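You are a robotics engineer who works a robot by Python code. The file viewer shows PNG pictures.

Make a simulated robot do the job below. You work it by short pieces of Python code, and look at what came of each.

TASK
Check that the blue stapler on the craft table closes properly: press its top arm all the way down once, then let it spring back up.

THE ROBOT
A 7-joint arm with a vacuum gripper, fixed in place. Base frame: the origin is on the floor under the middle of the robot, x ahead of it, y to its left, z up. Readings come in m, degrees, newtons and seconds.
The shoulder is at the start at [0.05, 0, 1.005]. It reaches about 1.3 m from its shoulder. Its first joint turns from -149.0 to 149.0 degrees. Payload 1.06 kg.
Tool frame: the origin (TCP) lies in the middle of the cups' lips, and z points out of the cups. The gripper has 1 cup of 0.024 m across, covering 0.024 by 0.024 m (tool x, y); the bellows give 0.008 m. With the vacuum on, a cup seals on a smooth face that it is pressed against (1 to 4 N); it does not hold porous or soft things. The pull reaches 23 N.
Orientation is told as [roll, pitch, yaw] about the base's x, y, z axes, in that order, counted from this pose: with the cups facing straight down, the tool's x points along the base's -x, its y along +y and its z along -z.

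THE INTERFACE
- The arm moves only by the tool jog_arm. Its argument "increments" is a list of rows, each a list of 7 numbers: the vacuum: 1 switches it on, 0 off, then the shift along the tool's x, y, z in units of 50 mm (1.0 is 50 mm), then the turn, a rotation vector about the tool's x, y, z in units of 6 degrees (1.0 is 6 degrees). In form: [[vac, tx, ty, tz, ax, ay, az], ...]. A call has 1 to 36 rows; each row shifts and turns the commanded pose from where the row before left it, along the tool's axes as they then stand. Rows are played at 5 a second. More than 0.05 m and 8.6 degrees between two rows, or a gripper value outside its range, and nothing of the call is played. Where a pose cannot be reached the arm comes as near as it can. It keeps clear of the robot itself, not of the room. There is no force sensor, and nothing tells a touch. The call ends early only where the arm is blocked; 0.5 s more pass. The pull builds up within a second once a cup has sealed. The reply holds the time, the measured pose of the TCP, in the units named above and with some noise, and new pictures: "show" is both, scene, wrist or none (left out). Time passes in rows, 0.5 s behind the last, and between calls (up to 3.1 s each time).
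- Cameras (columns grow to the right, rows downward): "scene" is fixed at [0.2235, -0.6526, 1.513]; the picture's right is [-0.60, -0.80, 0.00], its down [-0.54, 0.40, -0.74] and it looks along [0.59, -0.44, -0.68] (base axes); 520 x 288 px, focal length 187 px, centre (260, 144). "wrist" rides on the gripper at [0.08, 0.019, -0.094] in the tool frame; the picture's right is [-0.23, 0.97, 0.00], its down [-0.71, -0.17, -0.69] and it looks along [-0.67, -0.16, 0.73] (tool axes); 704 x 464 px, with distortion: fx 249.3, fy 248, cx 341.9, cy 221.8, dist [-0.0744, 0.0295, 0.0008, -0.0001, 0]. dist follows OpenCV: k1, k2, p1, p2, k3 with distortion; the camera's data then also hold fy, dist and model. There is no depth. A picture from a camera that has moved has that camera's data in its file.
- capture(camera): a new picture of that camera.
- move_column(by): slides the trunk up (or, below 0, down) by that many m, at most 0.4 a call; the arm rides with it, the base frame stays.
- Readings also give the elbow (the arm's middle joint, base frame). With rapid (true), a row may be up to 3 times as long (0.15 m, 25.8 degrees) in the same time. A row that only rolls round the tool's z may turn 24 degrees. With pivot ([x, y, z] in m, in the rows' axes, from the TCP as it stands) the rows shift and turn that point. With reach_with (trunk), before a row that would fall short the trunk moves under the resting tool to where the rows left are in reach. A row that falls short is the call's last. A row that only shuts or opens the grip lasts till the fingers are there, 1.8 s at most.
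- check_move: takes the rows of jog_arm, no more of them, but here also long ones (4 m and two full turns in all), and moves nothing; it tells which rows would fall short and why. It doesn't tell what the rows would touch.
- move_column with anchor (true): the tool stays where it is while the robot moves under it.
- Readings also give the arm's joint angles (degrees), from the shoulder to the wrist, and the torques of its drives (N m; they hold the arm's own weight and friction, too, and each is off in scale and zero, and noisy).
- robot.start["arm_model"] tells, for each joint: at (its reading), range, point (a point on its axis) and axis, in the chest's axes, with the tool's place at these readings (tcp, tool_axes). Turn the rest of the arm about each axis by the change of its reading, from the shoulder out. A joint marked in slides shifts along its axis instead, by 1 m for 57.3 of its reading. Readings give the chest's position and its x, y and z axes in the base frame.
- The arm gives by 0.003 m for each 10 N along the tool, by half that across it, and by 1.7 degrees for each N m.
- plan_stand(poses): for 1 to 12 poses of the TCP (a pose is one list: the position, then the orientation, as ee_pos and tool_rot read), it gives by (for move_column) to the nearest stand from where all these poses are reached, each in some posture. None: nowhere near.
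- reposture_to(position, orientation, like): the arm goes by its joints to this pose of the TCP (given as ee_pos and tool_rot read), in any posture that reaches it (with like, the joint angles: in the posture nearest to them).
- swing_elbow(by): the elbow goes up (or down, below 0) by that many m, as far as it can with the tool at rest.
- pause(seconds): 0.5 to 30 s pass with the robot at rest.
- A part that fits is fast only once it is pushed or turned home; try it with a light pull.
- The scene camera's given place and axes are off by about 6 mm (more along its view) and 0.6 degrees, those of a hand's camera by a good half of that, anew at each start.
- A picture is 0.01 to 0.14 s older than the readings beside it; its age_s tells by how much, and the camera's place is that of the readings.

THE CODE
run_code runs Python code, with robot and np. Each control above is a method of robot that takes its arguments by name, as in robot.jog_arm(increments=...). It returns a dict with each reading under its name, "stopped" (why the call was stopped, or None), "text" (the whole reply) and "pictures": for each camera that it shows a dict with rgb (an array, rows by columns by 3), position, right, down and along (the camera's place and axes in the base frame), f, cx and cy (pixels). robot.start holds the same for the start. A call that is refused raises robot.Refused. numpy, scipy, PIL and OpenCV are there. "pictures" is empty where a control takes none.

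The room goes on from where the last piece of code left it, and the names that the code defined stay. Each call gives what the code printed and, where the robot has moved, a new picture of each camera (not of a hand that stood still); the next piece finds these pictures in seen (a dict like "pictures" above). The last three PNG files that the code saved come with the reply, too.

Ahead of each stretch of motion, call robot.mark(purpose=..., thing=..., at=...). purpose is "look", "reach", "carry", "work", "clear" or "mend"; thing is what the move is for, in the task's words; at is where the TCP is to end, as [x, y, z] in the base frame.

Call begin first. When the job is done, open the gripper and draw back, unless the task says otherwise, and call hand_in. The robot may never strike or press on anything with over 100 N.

Request:
begin()

```text
The code runs in /workdir/runs/start0.
time: 0.0
ee_pos: [0.539, -0.4118, 1.0271]
tool_rot: [0.0, 0.0, 0.0]
joint angles: [40.2, 108.6, 3.6, 7.6, 0.0, -108.6, -40.2]
joint torques: [-1.58, 19.25, 12.0, 7.53, -0.06, 0.18, 0.17]
elbow: [0.4647, -0.3525, 1.1864]
trunk travel left (down, up): [-0.5, 0.21]
chest position: [-0.0005, 0.0002, 1.0038]
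chest axes: [[1.0, 0.0002, 0.0], [-0.0002, 1.0, 0.0], [0.0, 0.0, 1.0]]
at 0 s; pictures: scene, wrist
```

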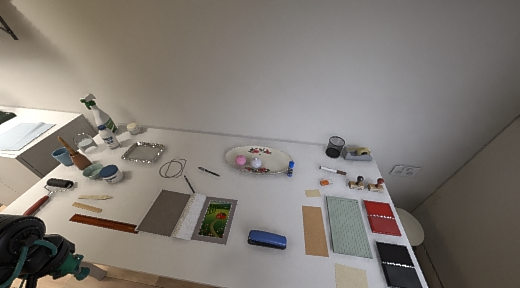

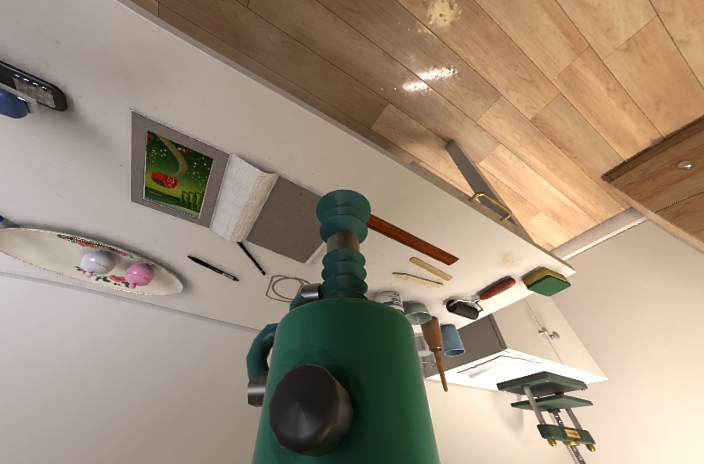

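```python
from PIL import Image
import cv2, json
s=robot.start
for k,v in s.items():
    if k!='pictures': print(k, v)
for c,p in s['pictures'].items():
    print(c,{k:v for k,v in p.items() if k!='rgb'})
def zoom(rgb,box,f,name):
    im=Image.fromarray(rgb).crop(box); im=im.resize((im.width*f,im.height*f),Image.BICUBIC); im.save(name)
sc=s['pictures']['scene']; wr=s['pictures']['wrist']
zoom(sc['rgb'],(232,215,304,265),14,'a.png')
zoom(wr['rgb'],(0,45,90,135),10,'b.png')
zoom(sc['rgb'],(0,0,520,288),3,'c.png')
```

```text
stopped None
text time: 0.0
ee_pos: [0.539, -0.4118, 1.0271]
tool_rot: [0.0, 0.0, 0.0]
joint angles: [40.2, 108.6, 3.6, 7.6, 0.0, -108.6, -40.2]
joint torques: [-1.58, 19.25, 12.0, 7.53, -0.06, 0.18, 0.17]
elbow: [0.4647, -0.3525, 1.1864]
trunk travel left (down, up): [-0.5, 0.21]
chest position: [-0.0005, 0.0002, 1.0038]
chest axes: [[1.0, 0.0002, 0.0], [-0.0002, 1.0, 0.0], [0.0, 0.0, 1.0]]
time 0.0
ee_pos [0.539, -0.4118, 1.0271]
tool_rot [0.0, 0.0, 0.0]
joint angles [40.2, 108.6, 3.6, 7.6, 0.0, -108.6, -40.2]
joint torques [-1.58, 19.25, 12.0, 7.53, -0.06, 0.18, 0.17]
elbow [0.4647, -0.3525, 1.1864]
trunk travel left (down, up) [-0.5, 0.21]
chest position [-0.0005, 0.0002, 1.0038]
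chest axes [[1.0, 0.0002, 0.0], [-0.0002, 1.0, 0.0], [0.0, 0.0, 1.0]]
arm_model {'at': [40.16, 108.57, 3.55, 7.59, 0.0, -108.57, -40.17], 'range': [[-147.0, 147.0], [38.0, 138.0], [0.0, 18.0], [0.0, 18.0], [-164.0, 164.0], [-115.0, 115.0], [-172.0, 172.0]], 'point': [[0.05, 0.0, -0.1299], [0.05, 0.0, 0.0001], [0.3558, -0.2579, 0.1345], [0.4663, -0.3512, 0.1831], [0.4663, -0.3512, 0.1831], [0.5387, -0.4123, 0.2149], [0.5387, -0.4123, 0.1499]], 'axis': [[0.0, 0.0, -1.0], [-0.6449, -0.7643, 0.0], [0.7245, -0.6113, 0.3185], [0.7245, -0.6113, 0.3185], [0.7245, -0.6113, 0.3185], [-0.6449, -0.7643, 0.0001], [-0.0001, 0.0, -1.0]], 'slides': [False, False, True, True, False, False, False], 'tcp': [0.5387, -0.4123, 0.0219], 'tool_axes': [[-1.0, -0.0002, 0.0001], [-0.0002, 1.0, 0.0], [-0.0001, 0.0, -1.0]]}
scene {'position': array([ 0.2235, -0.6526,  1.513 ]), 'right': array([-0.5952, -0.8036,  0.    ]), 'down': array([-0.5427,  0.402 , -0.7375]), 'along': array([ 0.5926, -0.4389, -0.6754]), 'f': 187.1, 'cx': 260.0, 'cy': 144.0, 'age_s': 0.083}
wrist {'position': array([ 0.4594, -0.3939,  1.1206]), 'right': array([0.2358, 0.9718, 0.0011]), 'down': array([ 0.7076, -0.1725,  0.6852]), 'along': array([ 0.6662, -0.1609, -0.7283]), 'f': 249.3, 'cx': 341.9, 'cy': 221.8, 'fy': 248.0, 'dist': array([-0.0744,  0.0295,  0.0008, -0.0001,  0.    ]), 'model': 'radial', 'age_s': 0.094}
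at 0 s; pictures: a.png, b.png, c.png
```

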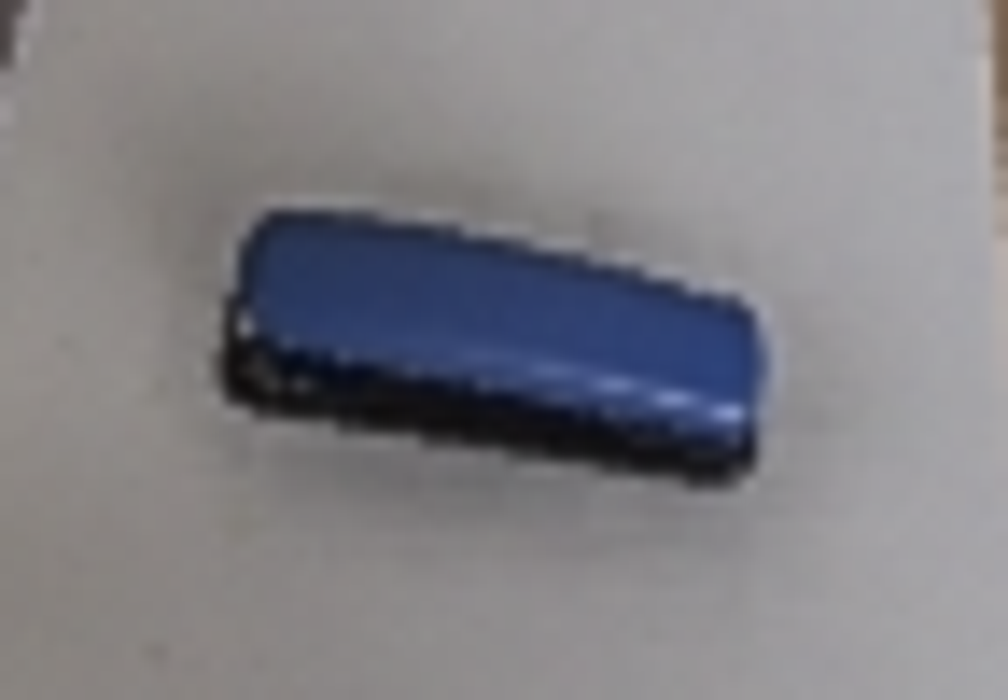

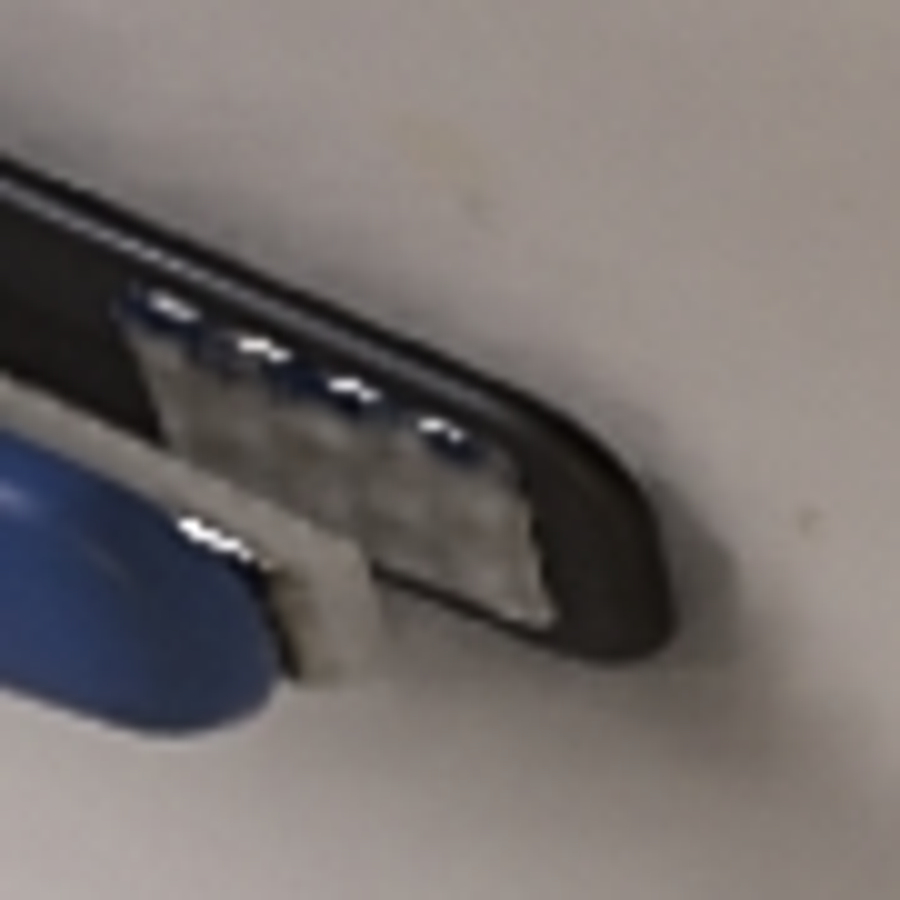

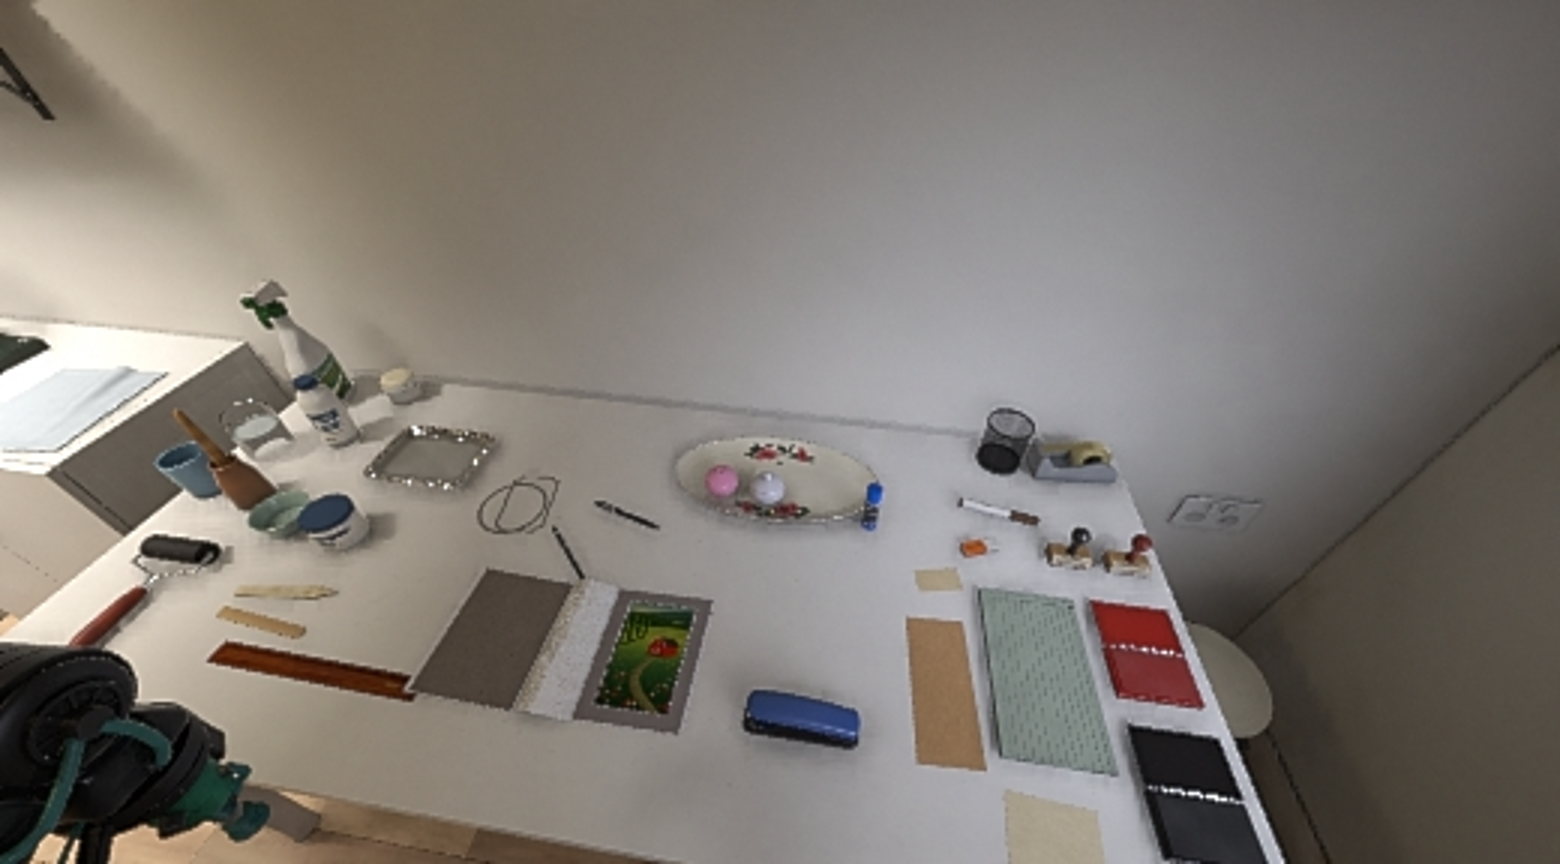

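```python
def ray(p,u,v):
    if 'dist' in p:
        K=np.array([[p['f'],0,p['cx']],[0,p['fy'],p['cy']],[0,0,1]])
        x,y=cv2.undistortPointsIter(np.array([[[u,v]]],float),K,np.array(p['dist']),None,None,(3,100,1e-9))[0,0]
    else:
        x=(u-p['cx'])/p['f']; y=(v-p['cy'])/p['f']
    d=x*np.array(p['right'])+y*np.array(p['down'])+np.array(p['along'])
    return np.array(p['position']),d/np.linalg.norm(d)
def proj(p,X):
    d=np.asarray(X,float)-p['position']; c=np.stack([d@p['right'],d@p['down'],d@p['along']],-1)
    x=c[...,0]/c[...,2];y=c[...,1]/c[...,2]
    if 'dist' in p:
        k1,k2,p1,p2,k3=p['dist'];r2=x*x+y*y;g=1+k1*r2+k2*r2**2+k3*r2**3
        x,y=x*g+2*p1*x*y+p2*(r2+2*x*x),y*g+p1*(r2+2*y*y)+2*p2*x*y
    return np.stack([p['f']*x+p['cx'],p.get('fy',p['f'])*y+p['cy']],-1)
def tri(*obs):
    A=np.zeros((3,3));b=np.zeros(3);rs=[ray(*o) for o in obs]
    for o,d in rs:
        M=np.eye(3)-np.outer(d,d);A+=M;b+=M@o
    X=np.linalg.solve(A,b)
    return X.round(4),[round(float(np.linalg.norm(np.cross(X-o,d))),4) for o,d in rs]
def onz(p,u,v,z):
    o,d=ray(p,u,v);return (o+d*(z-o[2])/d[2]).round(4)
print('pink',tri((sc,722/3,481/3),(wr,139,274)))
print('white',tri((sc,767/3,489/3),(wr,97,263)))
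print('album c1',tri((sc,678/3,732/3),(wr,132,111)))
print('album c2',tri((sc,712/3,601/3),(wr,131,203)))
print('ruler',tri((sc,208/3,660/3),(wr,459,259)))
print('pen',tri((sc,659/3,527/3),(wr,187,256)))
print('pen',tri((sc,595/3,502/3),(wr,239,281)))
print('blue front top',tri((sc,232+255/14,215+265/14),(wr,22,45+68)))
print('base front corner',tri((sc,232+228/14,215+385/14),(wr,63,45+48)))
zoom(wr['rgb'],(0,0,352,300),4,'a.png')
zoom(sc['rgb'],(130,140,310,260),8,'b.png')
```

```text
pink (array([ 0.8063, -0.9618,  0.7994]), [0.0019, 0.0019])
white (array([ 0.7429, -1.0107,  0.8047]), [0.0008, 0.0008])
album c1 (array([ 0.5042, -0.7055,  0.7734]), [0.0032, 0.0032])
album c2 (array([ 0.6351, -0.8335,  0.777 ]), [0.0005, 0.0005])
ruler (array([ 0.9912, -0.2271,  0.7475]), [0.001, 0.001])
pen (array([ 0.7991, -0.8346,  0.776 ]), [0.003, 0.003])
pen (array([ 0.9189, -0.7725,  0.7717]), [0.0009, 0.0009])
blue front top (array([ 0.4681, -0.7898,  0.8197]), [0.0003, 0.0003])
base front corner (array([ 0.4622, -0.7755,  0.7715]), [0.0012, 0.0012])
at 0 s; pictures: a.png, b.png
```

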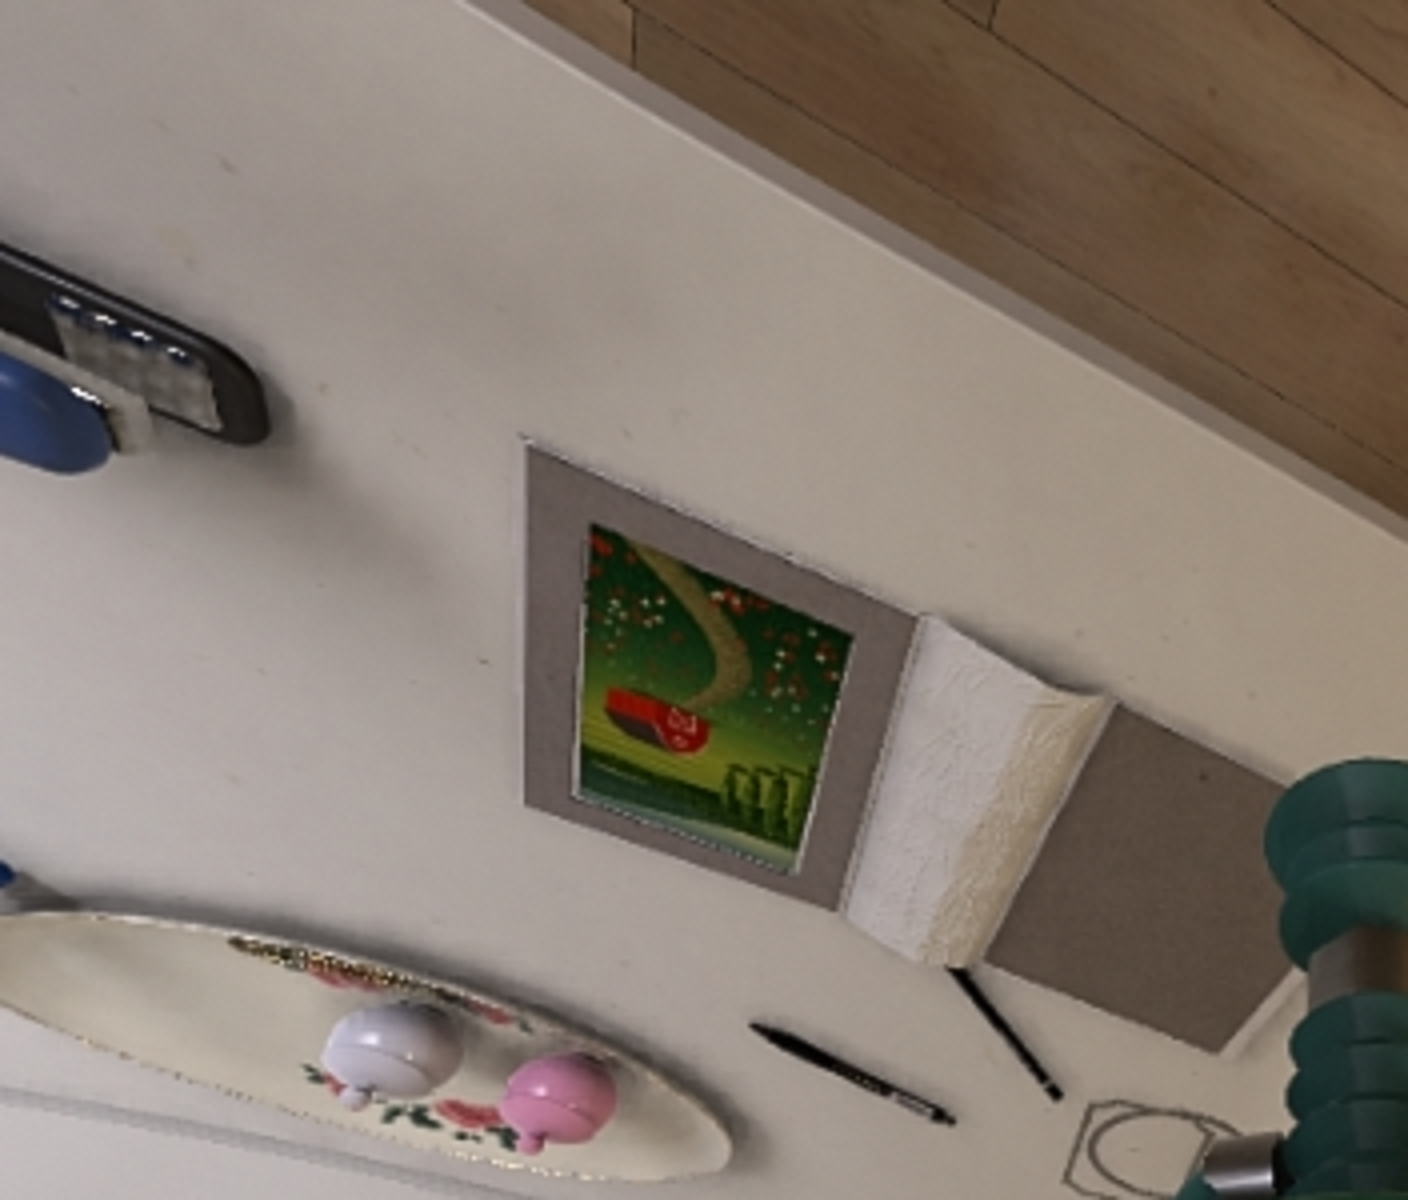

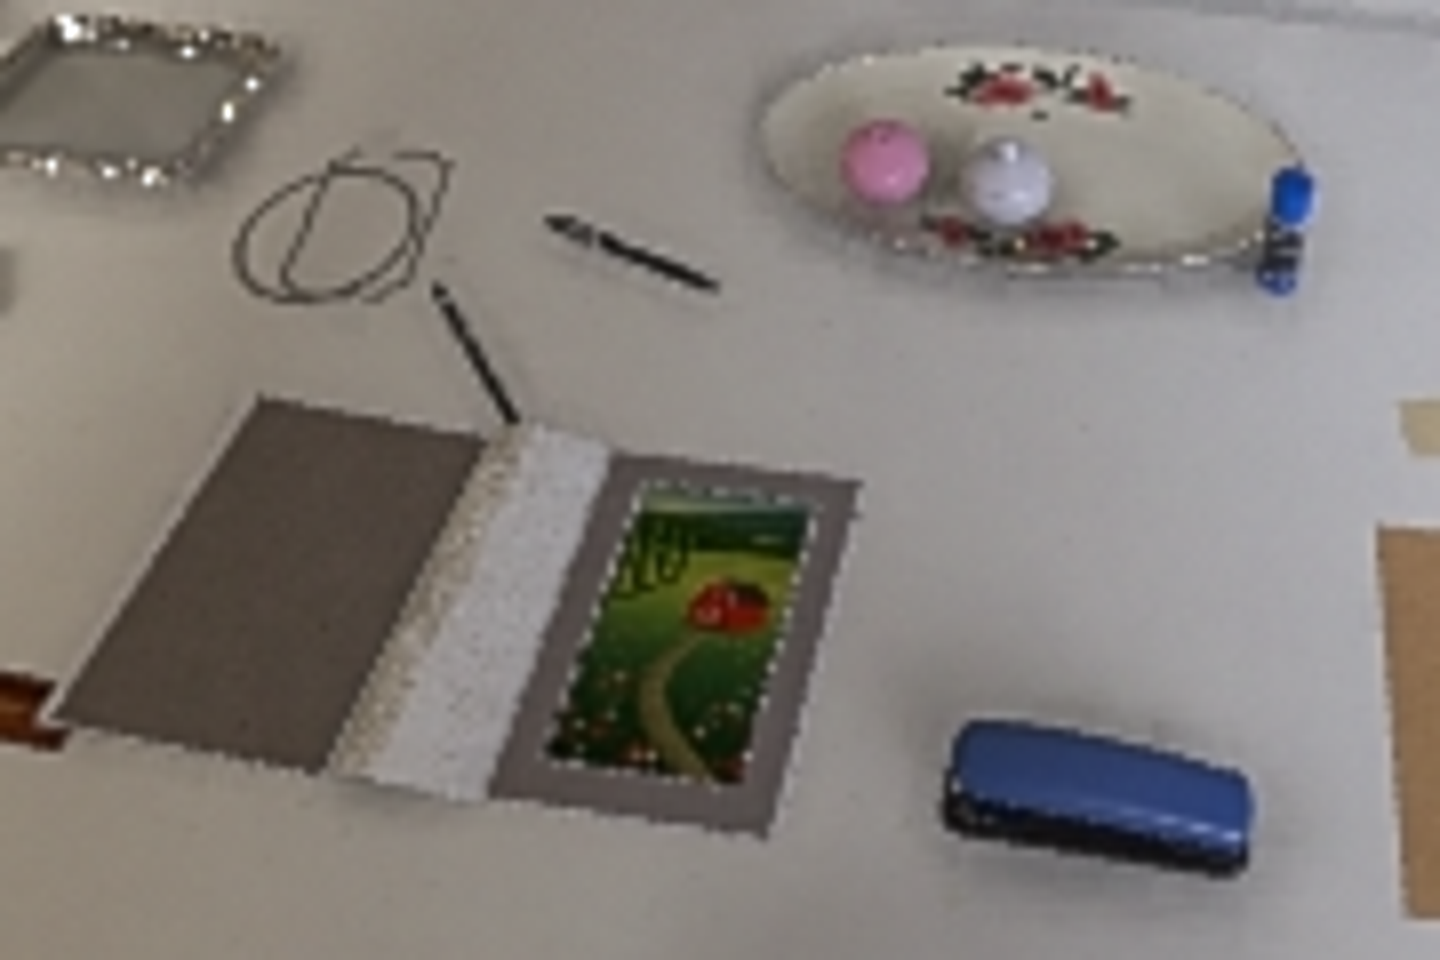

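```python
from scipy.spatial.transform import Rotation as Rot
def S(u,v): return (232+u/14-0.5,215+v/14-0.5)
for n,(u,v,z) in dict(front_top=(250,275,.82),mid_top=(500,300,.82),rear_top=(760,365,.805),base_fl=(228,400,.768),base_rl=(745,485,.768)).items():
    print(n,onz(sc,*S(u,v),z))
R0=np.diag([-1.,1,-1])
def Rof(rpy): return Rot.from_euler('xyz',rpy,degrees=True).as_matrix()@R0
def rows_for(p0,Ra,poses,vac=0):
    rows=[];p=np.array(p0,float);R=Ra
    for q,Q in poses:
        t=R.T@(np.array(q)-p)/0.05; w=Rot.from_matrix(R.T@Q).as_rotvec(degrees=True)/6
        rows.append([vac,*map(float,t),*map(float,w)]);p=np.array(q);R=Q
    return rows
cmd_p=np.array([0.539,-0.412,1.0265]);cmd_R=Rof([0,0,0])
print(robot.plan_stand(poses=[[0.455,-0.80,0.90,0,0,-30],[0.455,-0.80,0.77,0,0,-30]])['text'])
print(robot.check_move(increments=rows_for(cmd_p,cmd_R,[([0.455,-0.80,0.90],Rof([0,0,-30])),([0.455,-0.80,0.77],Rof([0,0,-30]))]))['text'])
```

```text
front_top [ 0.4689 -0.7867  0.82  ]
mid_top [ 0.4258 -0.8345  0.82  ]
rear_top [ 0.378 -0.882  0.805]
base_fl [ 0.464  -0.7739  0.768 ]
base_rl [ 0.3664 -0.8708  0.768 ]
by: 0.0
every row is in reach
at 0 s; pictures: scene, wrist
```

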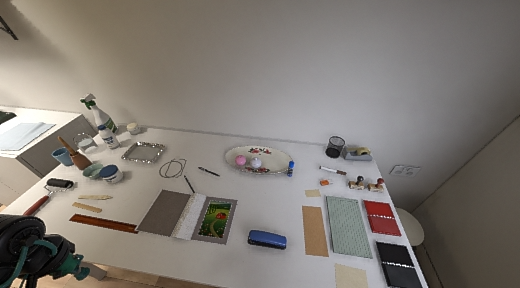

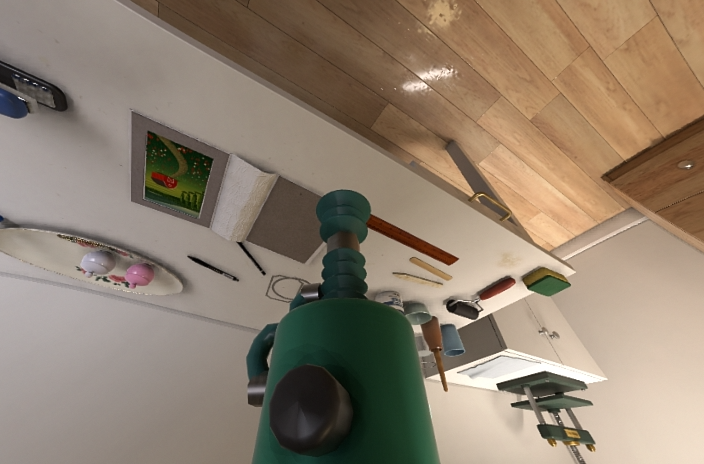

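```python
from scipy.spatial.transform import Slerp
def go(q,Q,n,show='both',ease=True):
    global cmd_p,cmd_R
    q=np.array(q,float); t=np.arange(1,n+1)/n
    if ease:
        v=np.minimum(1,np.minimum(np.arange(1,n+1),np.arange(n,0,-1))/3.); t=np.cumsum(v)/v.sum()
    sl=Slerp([0,1],Rot.from_matrix([cmd_R,Q]))
    poses=[(cmd_p+(q-cmd_p)*a,sl(min(a,1)).as_matrix()) for a in t]
    r=robot.jog_arm(increments=rows_for(cmd_p,cmd_R,poses),show=show)
    cmd_p,cmd_R=q,Q
    print(r['text'],'\nstopped:',r['stopped']);return r
tgt=[0.455,-0.801,0.89]
robot.mark(purpose='reach',thing='blue stapler',at=tgt)
r1=go(tgt,Rof([0,0,-45]),12)
w1=r1['pictures']['wrist'];s1=r1['pictures']['scene']
zoom(w1['rgb'],(170,40,450,260),5,'a.png')
```

```text
time: 3.0
ee_pos: [0.4543, -0.8012, 0.8884]
tool_rot: [-0.1, -0.1, -44.9]
joint angles: [63.2, 94.9, 10.3, 13.9, -0.1, -95.0, -18.4]
joint torques: [-1.94, 27.08, 3.71, 1.49, -0.08, 0.14, 0.15]
elbow: [0.4092, -0.7133, 1.0743]
joints allow a turn about the tool's z of: [190.0, -150.0]
trunk travel left (down, up): [-0.5, 0.21]
chest position: [-0.0006, 0.0001, 1.0038]
chest axes: [[1.0, 0.0, 0.0001], [0.0, 1.0, 0.0001], [-0.0001, -0.0001, 1.0]] 
stopped: None
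at 3 s; pictures: scene, wrist, a.png
```

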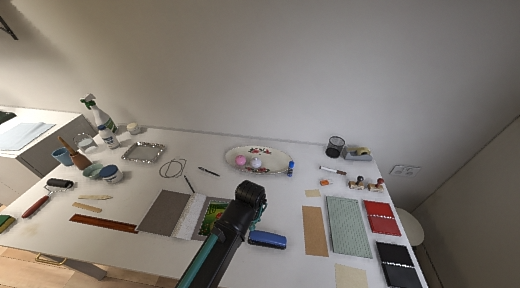

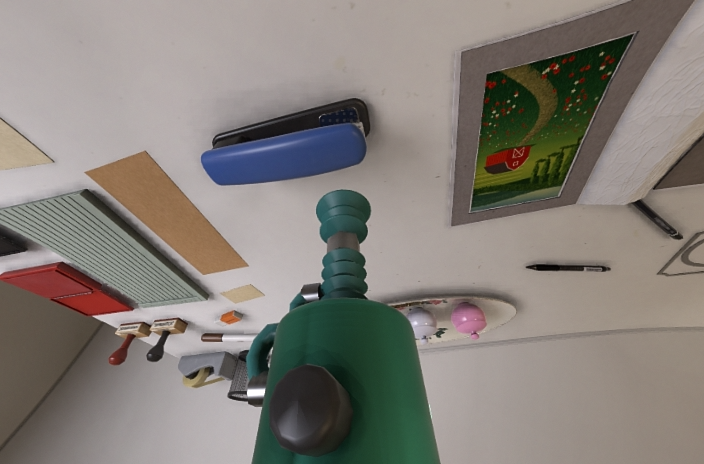

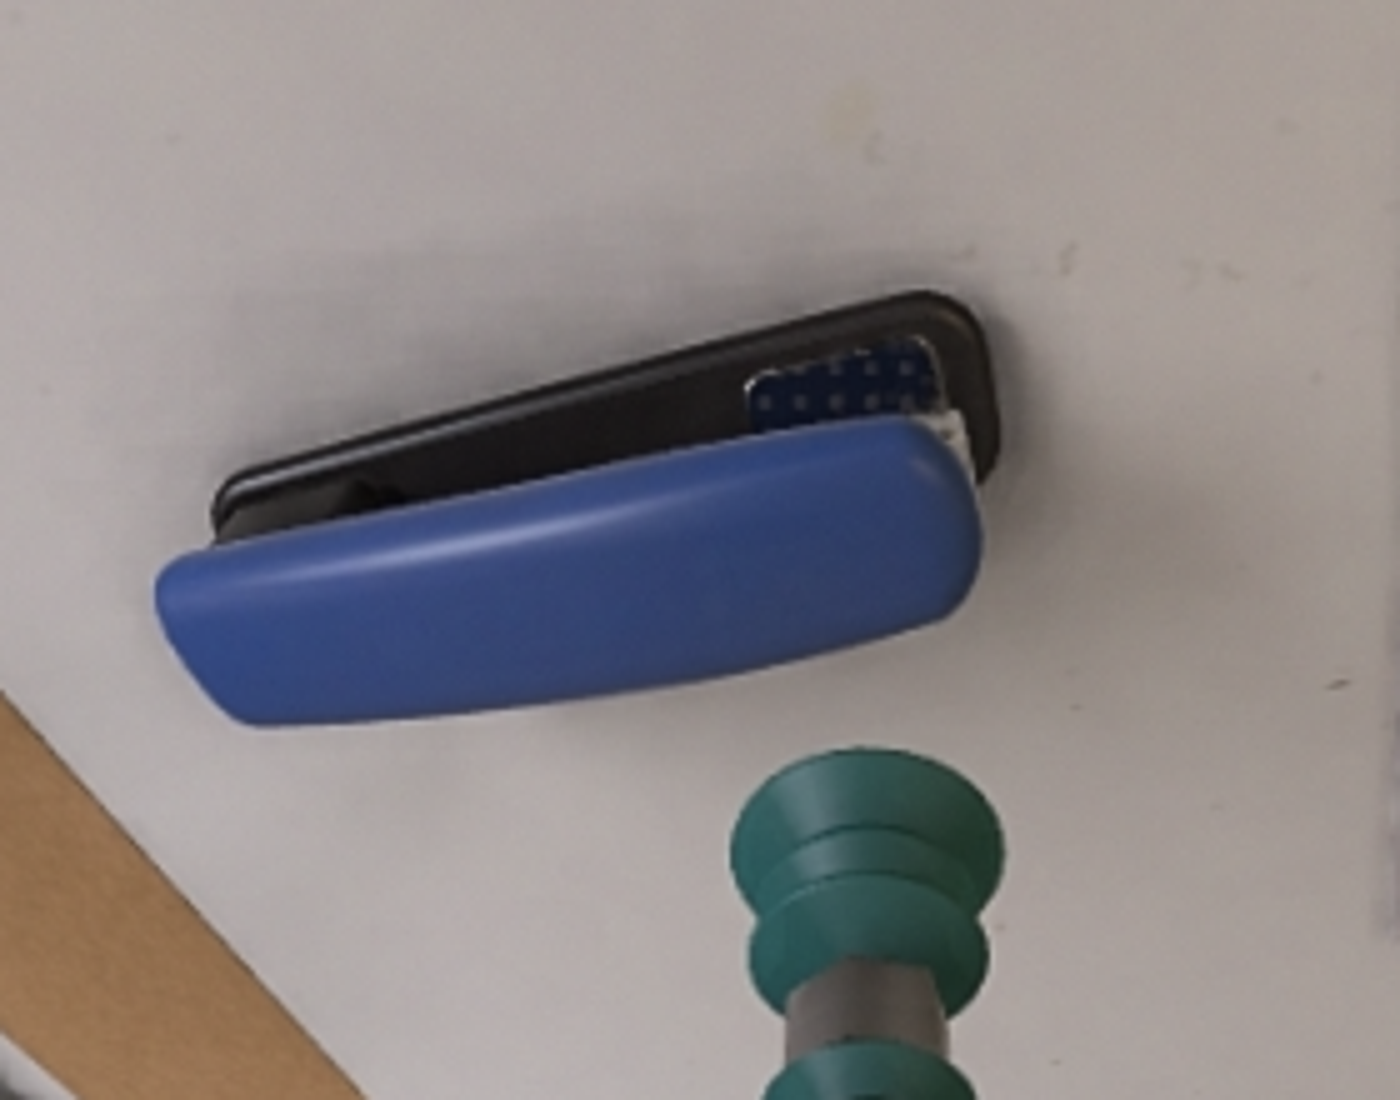

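```python
def W(u,v): return (170+u/5-0.5,40+v/5-0.5)
def B(u,v): return (u/10-0.5,45+v/10-0.5)
def A4(u,v): return (u/4-0.5,v/4-0.5)
print('TCP px',proj(w1,r1['ee_pos']))
print('speck',tri((w1,*W(1337,684)),(wr,*A4(484,661))))
print('speck2',tri((w1,*W(1067,260)),(wr,*A4(324,387))))
print('stain',tri((w1,*W(848,115)),(wr,*A4(175,243))))
print('anvil rear near',tri((w1,*W(748,378)),(wr,*B(120,300))))
print('anvil front near',tri((w1,*W(928,338)),(wr,*B(510,455))))
print('mag near top',tri((w1,*W(957,410)),(wr,*B(358,543))))
print('pen tip',tri((w1,526,267),(wr,*A4(750,1025))))
print('pink',tri((w1,467.5,317),(wr,*A4(559,1098))))
print('album',tri((w1,451,226),(wr,*A4(525,805))))
print('album',tri((w1,461,51),(wr,*A4(527,445))))
zoom(w1['rgb'],(300,85,385,180),12,'a.png')
for i in range(4):
    r=robot.capture(camera='wrist'); print(r['text'])
```

```text
TCP px [344.90530998 205.7122022 ]
speck (array([ 0.5704, -0.8027,  0.7631]), [0.0006, 0.0006])
speck2 (array([ 0.4705, -0.7666,  0.7626]), [0.0011, 0.0011])
stain (array([ 0.429 , -0.7675,  0.7637]), [0.0005, 0.0005])
anvil rear near (array([ 0.4343, -0.8079,  0.7745]), [0.0002, 0.0002])
anvil front near (array([ 0.4562, -0.7874,  0.771 ]), [0.001, 0.001])
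mag near top (array([ 0.4605, -0.7878,  0.7957]), [0.0011, 0.0011])
pen tip (array([ 0.8022, -0.8426,  0.7681]), [0.0002, 0.0002])
pink (array([ 0.8089, -0.9681,  0.7934]), [0.001, 0.001])
album (array([ 0.6369, -0.844 ,  0.7665]), [0.0005, 0.0005])
album (array([ 0.5022, -0.7118,  0.7655]), [0.0007, 0.0007])
taken
taken
taken
taken
at 3 s; pictures: a.png
```

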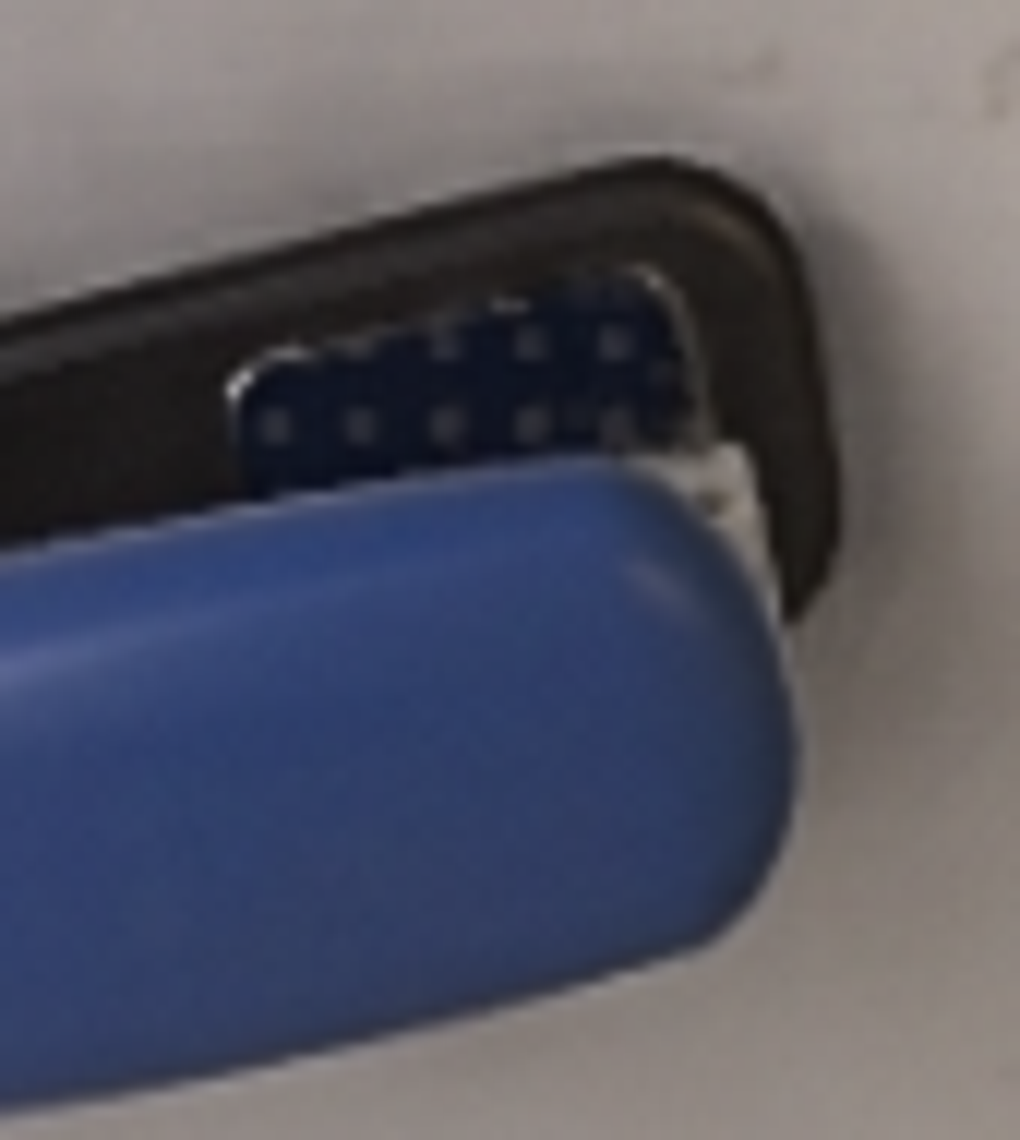

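```python
a=onz(w1,*W(245,467),0.766);b=onz(w1,*W(900,292),0.766)
ax=(b-a)/np.linalg.norm(b-a);lat=np.array([ax[1],-ax[0],0]);print(a,b,np.degrees(np.arctan2(ax[1],ax[0])),lat)
O=b.copy();O[2]=0
def L(X): X=np.asarray(X)-O; return np.array([X@ax,X@lat,X[2]]).round(4)
def G(l): return O+l[0]*ax+l[1]*lat+np.array([0,0,l[2]])
print('base front',L(onz(w1,*W(998,420),0.768)),'rear',L(onz(w1,*W(212,515),0.768)))
for n,uv in dict(anv_near_rear=(120,300),anv_near_front=(515,460),anv_far_front=(553,622),anv_far=(375,565)).items(): print(n,L(onz(wr,*B(*uv),0.773)))
for n,uv in dict(base_near=(300,278),base_near0=(5,152),base_far=(470,618),base_far2=(560,652),base_front=(668,580)).items(): print(n,L(onz(wr,*B(*uv),0.766)),L(onz(wr,*B(*uv),0.771)))
print('mag near bottom',L(tri((w1,*W(957,410)),(wr,*B(358,543)))[0]))
for z in (0.795,0.80): print('mag far',L(onz(wr,*B(378,660),z)),L(onz(wr,*B(358,543),z)))
for z in (0.805,0.81,0.815,0.82,0.825):
    print(z,'cap near',L(onz(w1,*W(850,420),z)),'far',L(onz(w1,*W(900,635),z)),'nose',L(onz(w1,*W(982,540),z)),'far(wr)',L(onz(wr,*B(60,708),z)),'nose(wr)',L(onz(wr,*B(278,670),z)))
print('TCP',L(r1['ee_pos']))
# hand-camera check: the cup's lip
t=np.linspace(0,2*np.pi,60);Rm=Rof(r1['tool_rot'])
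lip=proj(w1,np.array(r1['ee_pos'])+0.012*(np.outer(np.cos(t),Rm[:,0])+np.outer(np.sin(t),Rm[:,1])))
print(lip.min(0),lip.max(0),W(731,748),W(1004,850))
```

```text
[ 0.3635 -0.8725  0.766 ] [ 0.4502 -0.7851  0.766 ] 45.23036662573099 [ 0.70994409 -0.70425804  0.        ]
base front [0.0121 0.0245 0.768 ] rear [-0.1332  0.0062  0.768 ]
anv_near_rear [-0.0289  0.0058  0.773 ]
anv_near_front [0.0042 0.0037 0.773 ]
anv_far_front [0.0039 0.027  0.773 ]
anv_far [-0.0133  0.0299  0.773 ]
base_near [-0.0175 -0.0037  0.766 ] [-0.0132 -0.0075  0.771 ]
base_near0 [-0.0397 -0.0026  0.766 ] [-0.0352 -0.0064  0.771 ]
base_far [-0.0108  0.0381  0.766 ] [-0.0066  0.0338  0.771 ]
base_far2 [-0.0018  0.0375  0.766 ] [0.0023 0.0332 0.771 ]
base_front [0.0122 0.0177 0.766 ] [0.0161 0.0136 0.771 ]
mag near bottom [0.0053 0.0092 0.7957]
mag far [0.0029 0.0258 0.795 ] [0.0045 0.0086 0.795 ]
mag far [0.0071 0.0212 0.8   ] [0.0088 0.0044 0.8   ]
0.805 cap near [-0.0095  0.0045  0.805 ] far [-0.0102  0.0414  0.805 ] nose [0.0059 0.0278 0.805 ] far(wr) [-0.0203  0.0445  0.805 ] nose(wr) [0.0015 0.0246 0.805 ]
0.81 cap near [-0.0089  0.0027  0.81  ] far [-0.0097  0.0385  0.81  ] nose [0.0059 0.0253 0.81  ] far(wr) [-0.0155  0.0396  0.81  ] nose(wr) [0.006 0.02  0.81 ]
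0.815 cap near [-8.40e-03  7.00e-04  8.15e-01] far [-0.0092  0.0356  0.815 ] nose [0.0061 0.0227 0.815 ] far(wr) [-0.0107  0.0346  0.815 ] nose(wr) [0.0104 0.0153 0.815 ]
0.82 cap near [-0.0079 -0.0012  0.82  ] far [-0.0086  0.0326  0.82  ] nose [0.0061 0.0202 0.82  ] far(wr) [-0.0058  0.0296  0.82  ] nose(wr) [0.0149 0.0107 0.82  ]
0.825 cap near [-0.0074 -0.0031  0.825 ] far [-0.0081  0.0297  0.825 ] nose [0.0062 0.0177 0.825 ] far(wr) [-0.001   0.0247  0.825 ] nose(wr) [0.0194 0.006  0.825 ]
TCP [-0.0085  0.0142  0.8884]
[320.90379029 185.99163752] [368.90005981 223.04691187] (315.7, 189.1) (370.3, 209.5)
at 3 s; pictures: none, as the robot has not moved
```

```python
tgt=G([-0.014,0.015,0.832]);print(tgt)
robot.mark(purpose='reach',thing='top arm of the blue stapler',at=[float(x) for x in tgt])
r2=go(tgt,cmd_R,4)
w2=r2['pictures']['wrist']
zoom(w2['rgb'],(130,80,430,280),5,'a.png')
print(L(r2['ee_pos']))
```

```text
[ 0.45098955 -0.80560309  0.832     ]
time: 4.3
ee_pos: [0.4512, -0.806, 0.8326]
tool_rot: [0.0, 0.0, -44.8]
joint angles: [63.6, 91.3, 10.3, 13.8, -0.1, -91.3, -18.7]
joint torques: [-1.23, 27.37, 1.62, 0.21, -0.08, 0.14, 0.18]
elbow: [0.4037, -0.7188, 1.0238]
joints allow a turn about the tool's z of: [190.0, -150.0]
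trunk travel left (down, up): [-0.5, 0.21]
chest position: [-0.0005, 0.0001, 1.0038]
chest axes: [[1.0, 0.0, 0.0], [0.0, 1.0, 0.0001], [0.0, -0.0001, 1.0]] 
stopped: None
[-0.0141  0.0154  0.8326]
at 4 s; pictures: scene, wrist, a.png
```

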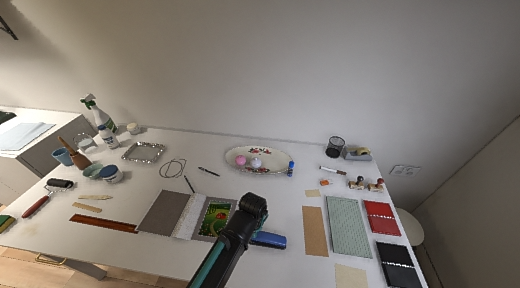

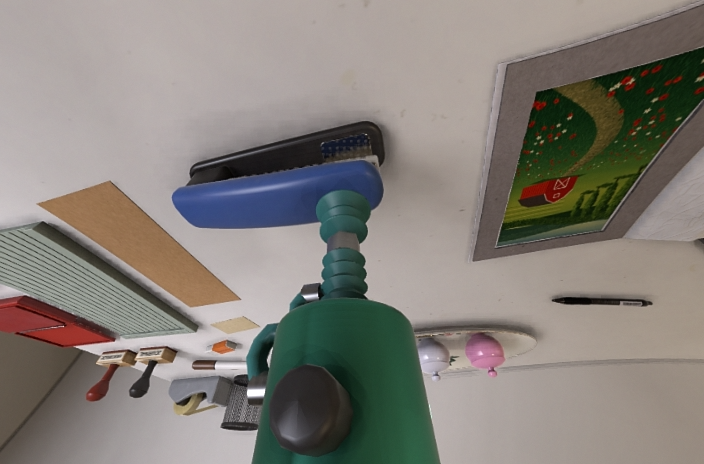

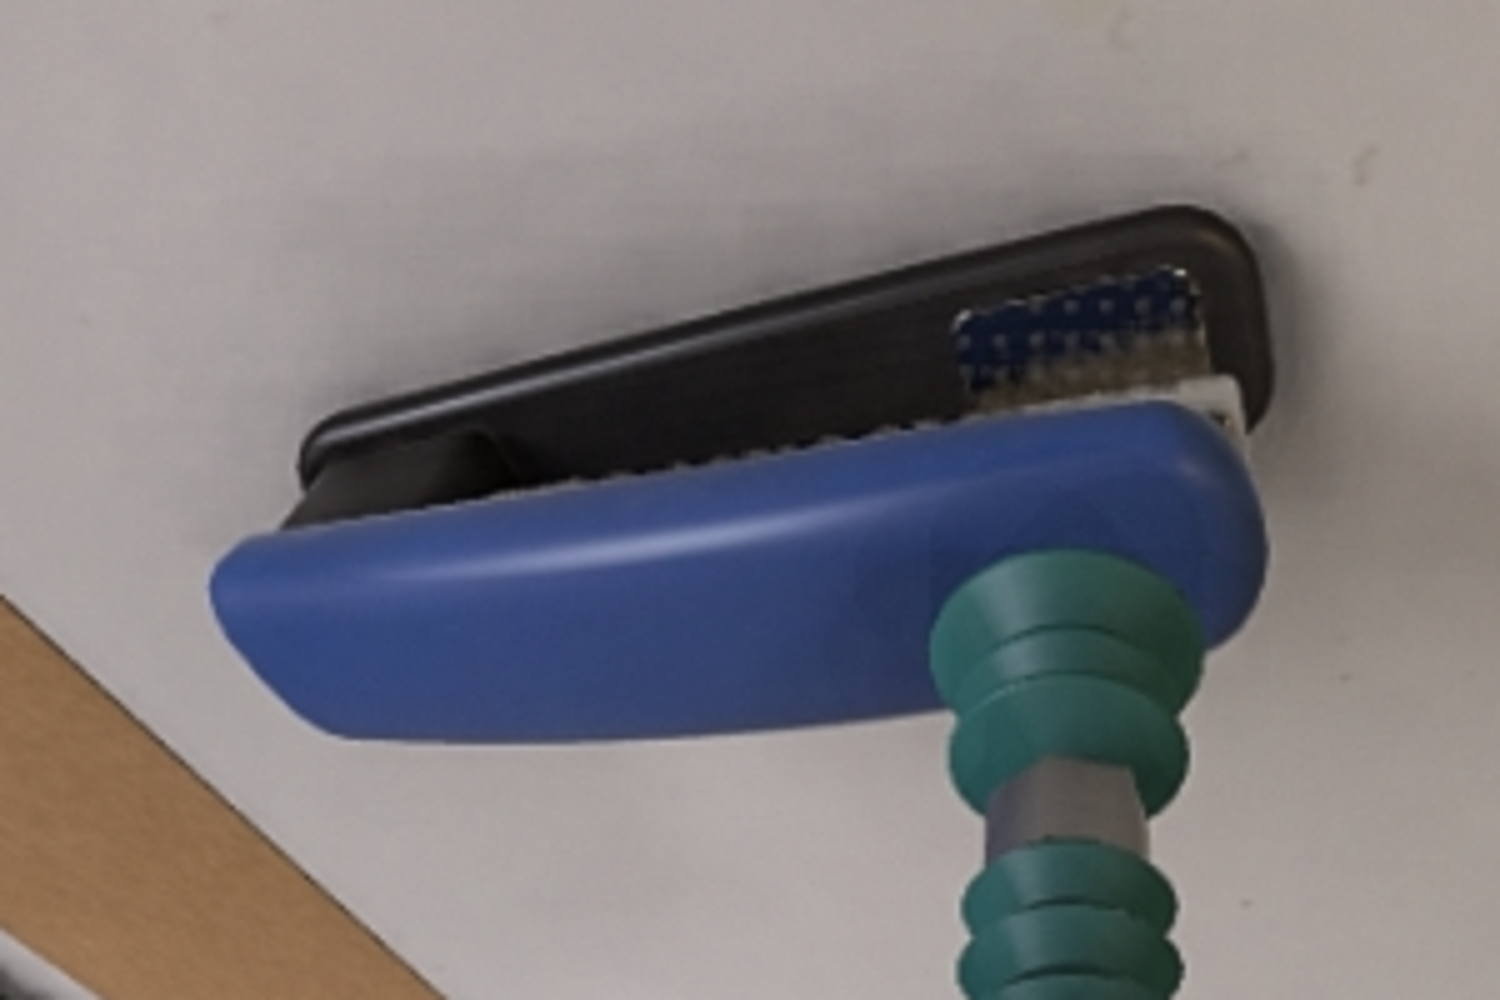

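```python
def W2(u,v): return (130+u/5-0.5,80+v/5-0.5)
X,e=tri((w2,*W2(1235,376)),(w1,*W(957,410)),(wr,*B(358,543)));print('mag corner',L(X),e)
X,e=tri((w2,*W2(957,318)),(w1,*W(748,378)),(wr,*B(120,300)));print('anvil',L(X),e)
fin=G([-0.011,0.015,0.788])
robot.mark(purpose='work',thing='top arm of the blue stapler',at=[float(x) for x in fin])
r3=go(G([-0.0115,0.015,0.797]),cmd_R,7,ease=False)
w3=r3['pictures']['wrist']
zoom(w3['rgb'],(130,80,430,280),5,'a.png')
print(L(r3['ee_pos']))
```

```text
mag corner [0.006  0.0084 0.7964] [0.001, 0.0015, 0.001]
anvil [-0.0269  0.004   0.7749] [0.0011, 0.0009, 0.0003]
time: 6.1
ee_pos: [0.4528, -0.8033, 0.7975]
tool_rot: [-0.1, 0.0, -44.8]
joint angles: [63.4, 89.1, 10.3, 13.8, -0.1, -89.1, -18.5]
joint torques: [-0.79, 24.57, 2.22, 0.73, -0.21, 0.47, 0.17]
elbow: [0.4098, -0.7138, 0.9919]
joints allow a turn about the tool's z of: [190.0, -150.0]
trunk travel left (down, up): [-0.5, 0.21]
chest position: [-0.0006, 0.0004, 1.0039]
chest axes: [[1.0, 0.0001, 0.0002], [-0.0001, 1.0, -0.0003], [-0.0002, 0.0003, 1.0]] 
stopped: None
[-0.0111  0.0147  0.7975]
at 6 s; pictures: scene, wrist, a.png
```

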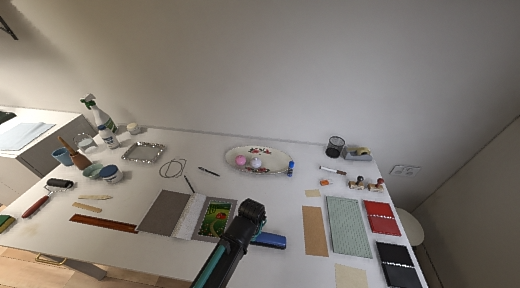

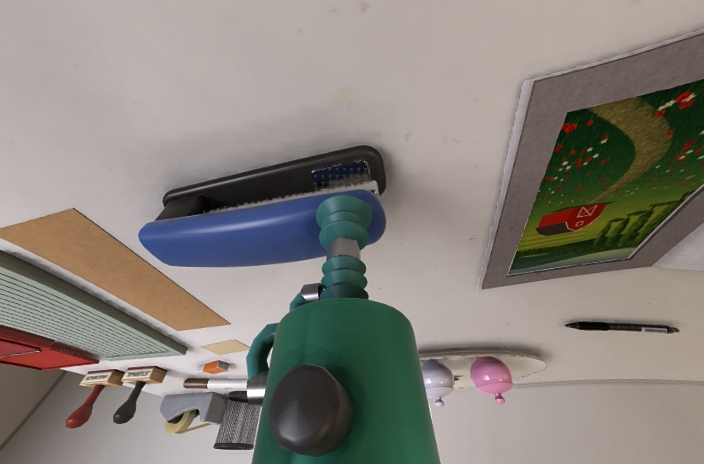

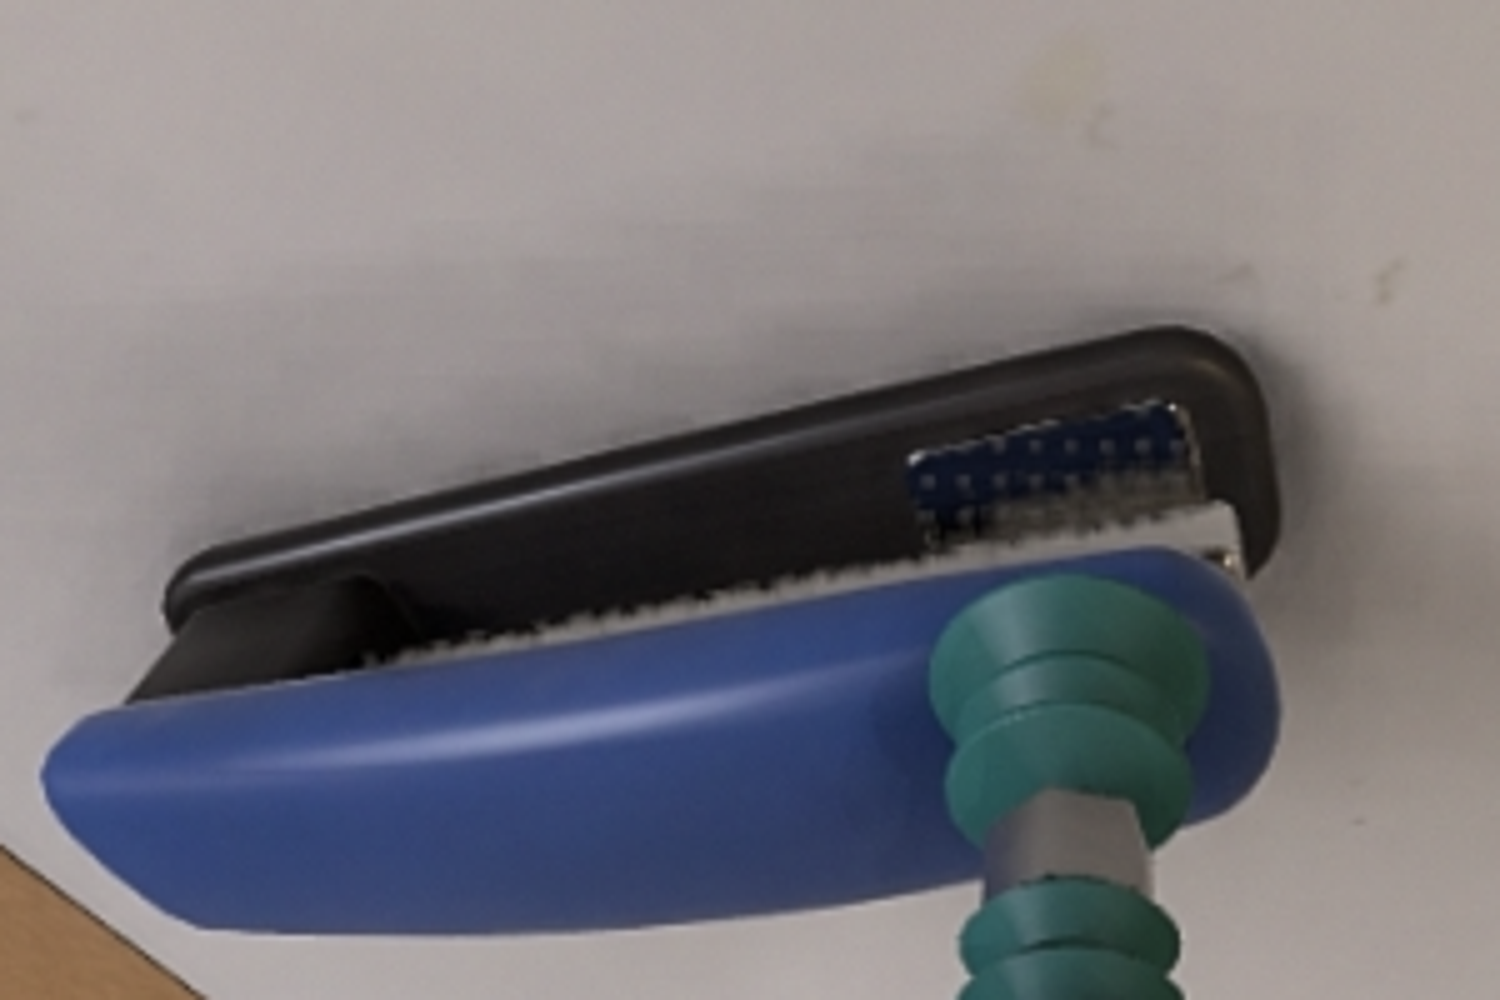

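```python
def onlat(p,u,v,l):
    o,d=ray(p,u,v); t=(l-(o-O)@lat)/(d@lat); return L(o+t*d)
print('open',onlat(w2,*W2(1235,376),0.0084),'anvil',onlat(w2,*W2(957,318),0.004))
print('now',onlat(w3,*W2(1232,501),0.0084),'anvil',onlat(w3,*W2(910,458),0.004))
zoom(w3['rgb'],(300,135,400,225),12,'a.png')
```

```text
open [0.0068 0.0084 0.7951] anvil [-0.0271  0.004   0.7721]
now [0.0079 0.0084 0.7843] anvil [-0.0266  0.004   0.7697]
at 6 s; pictures: a.png
```

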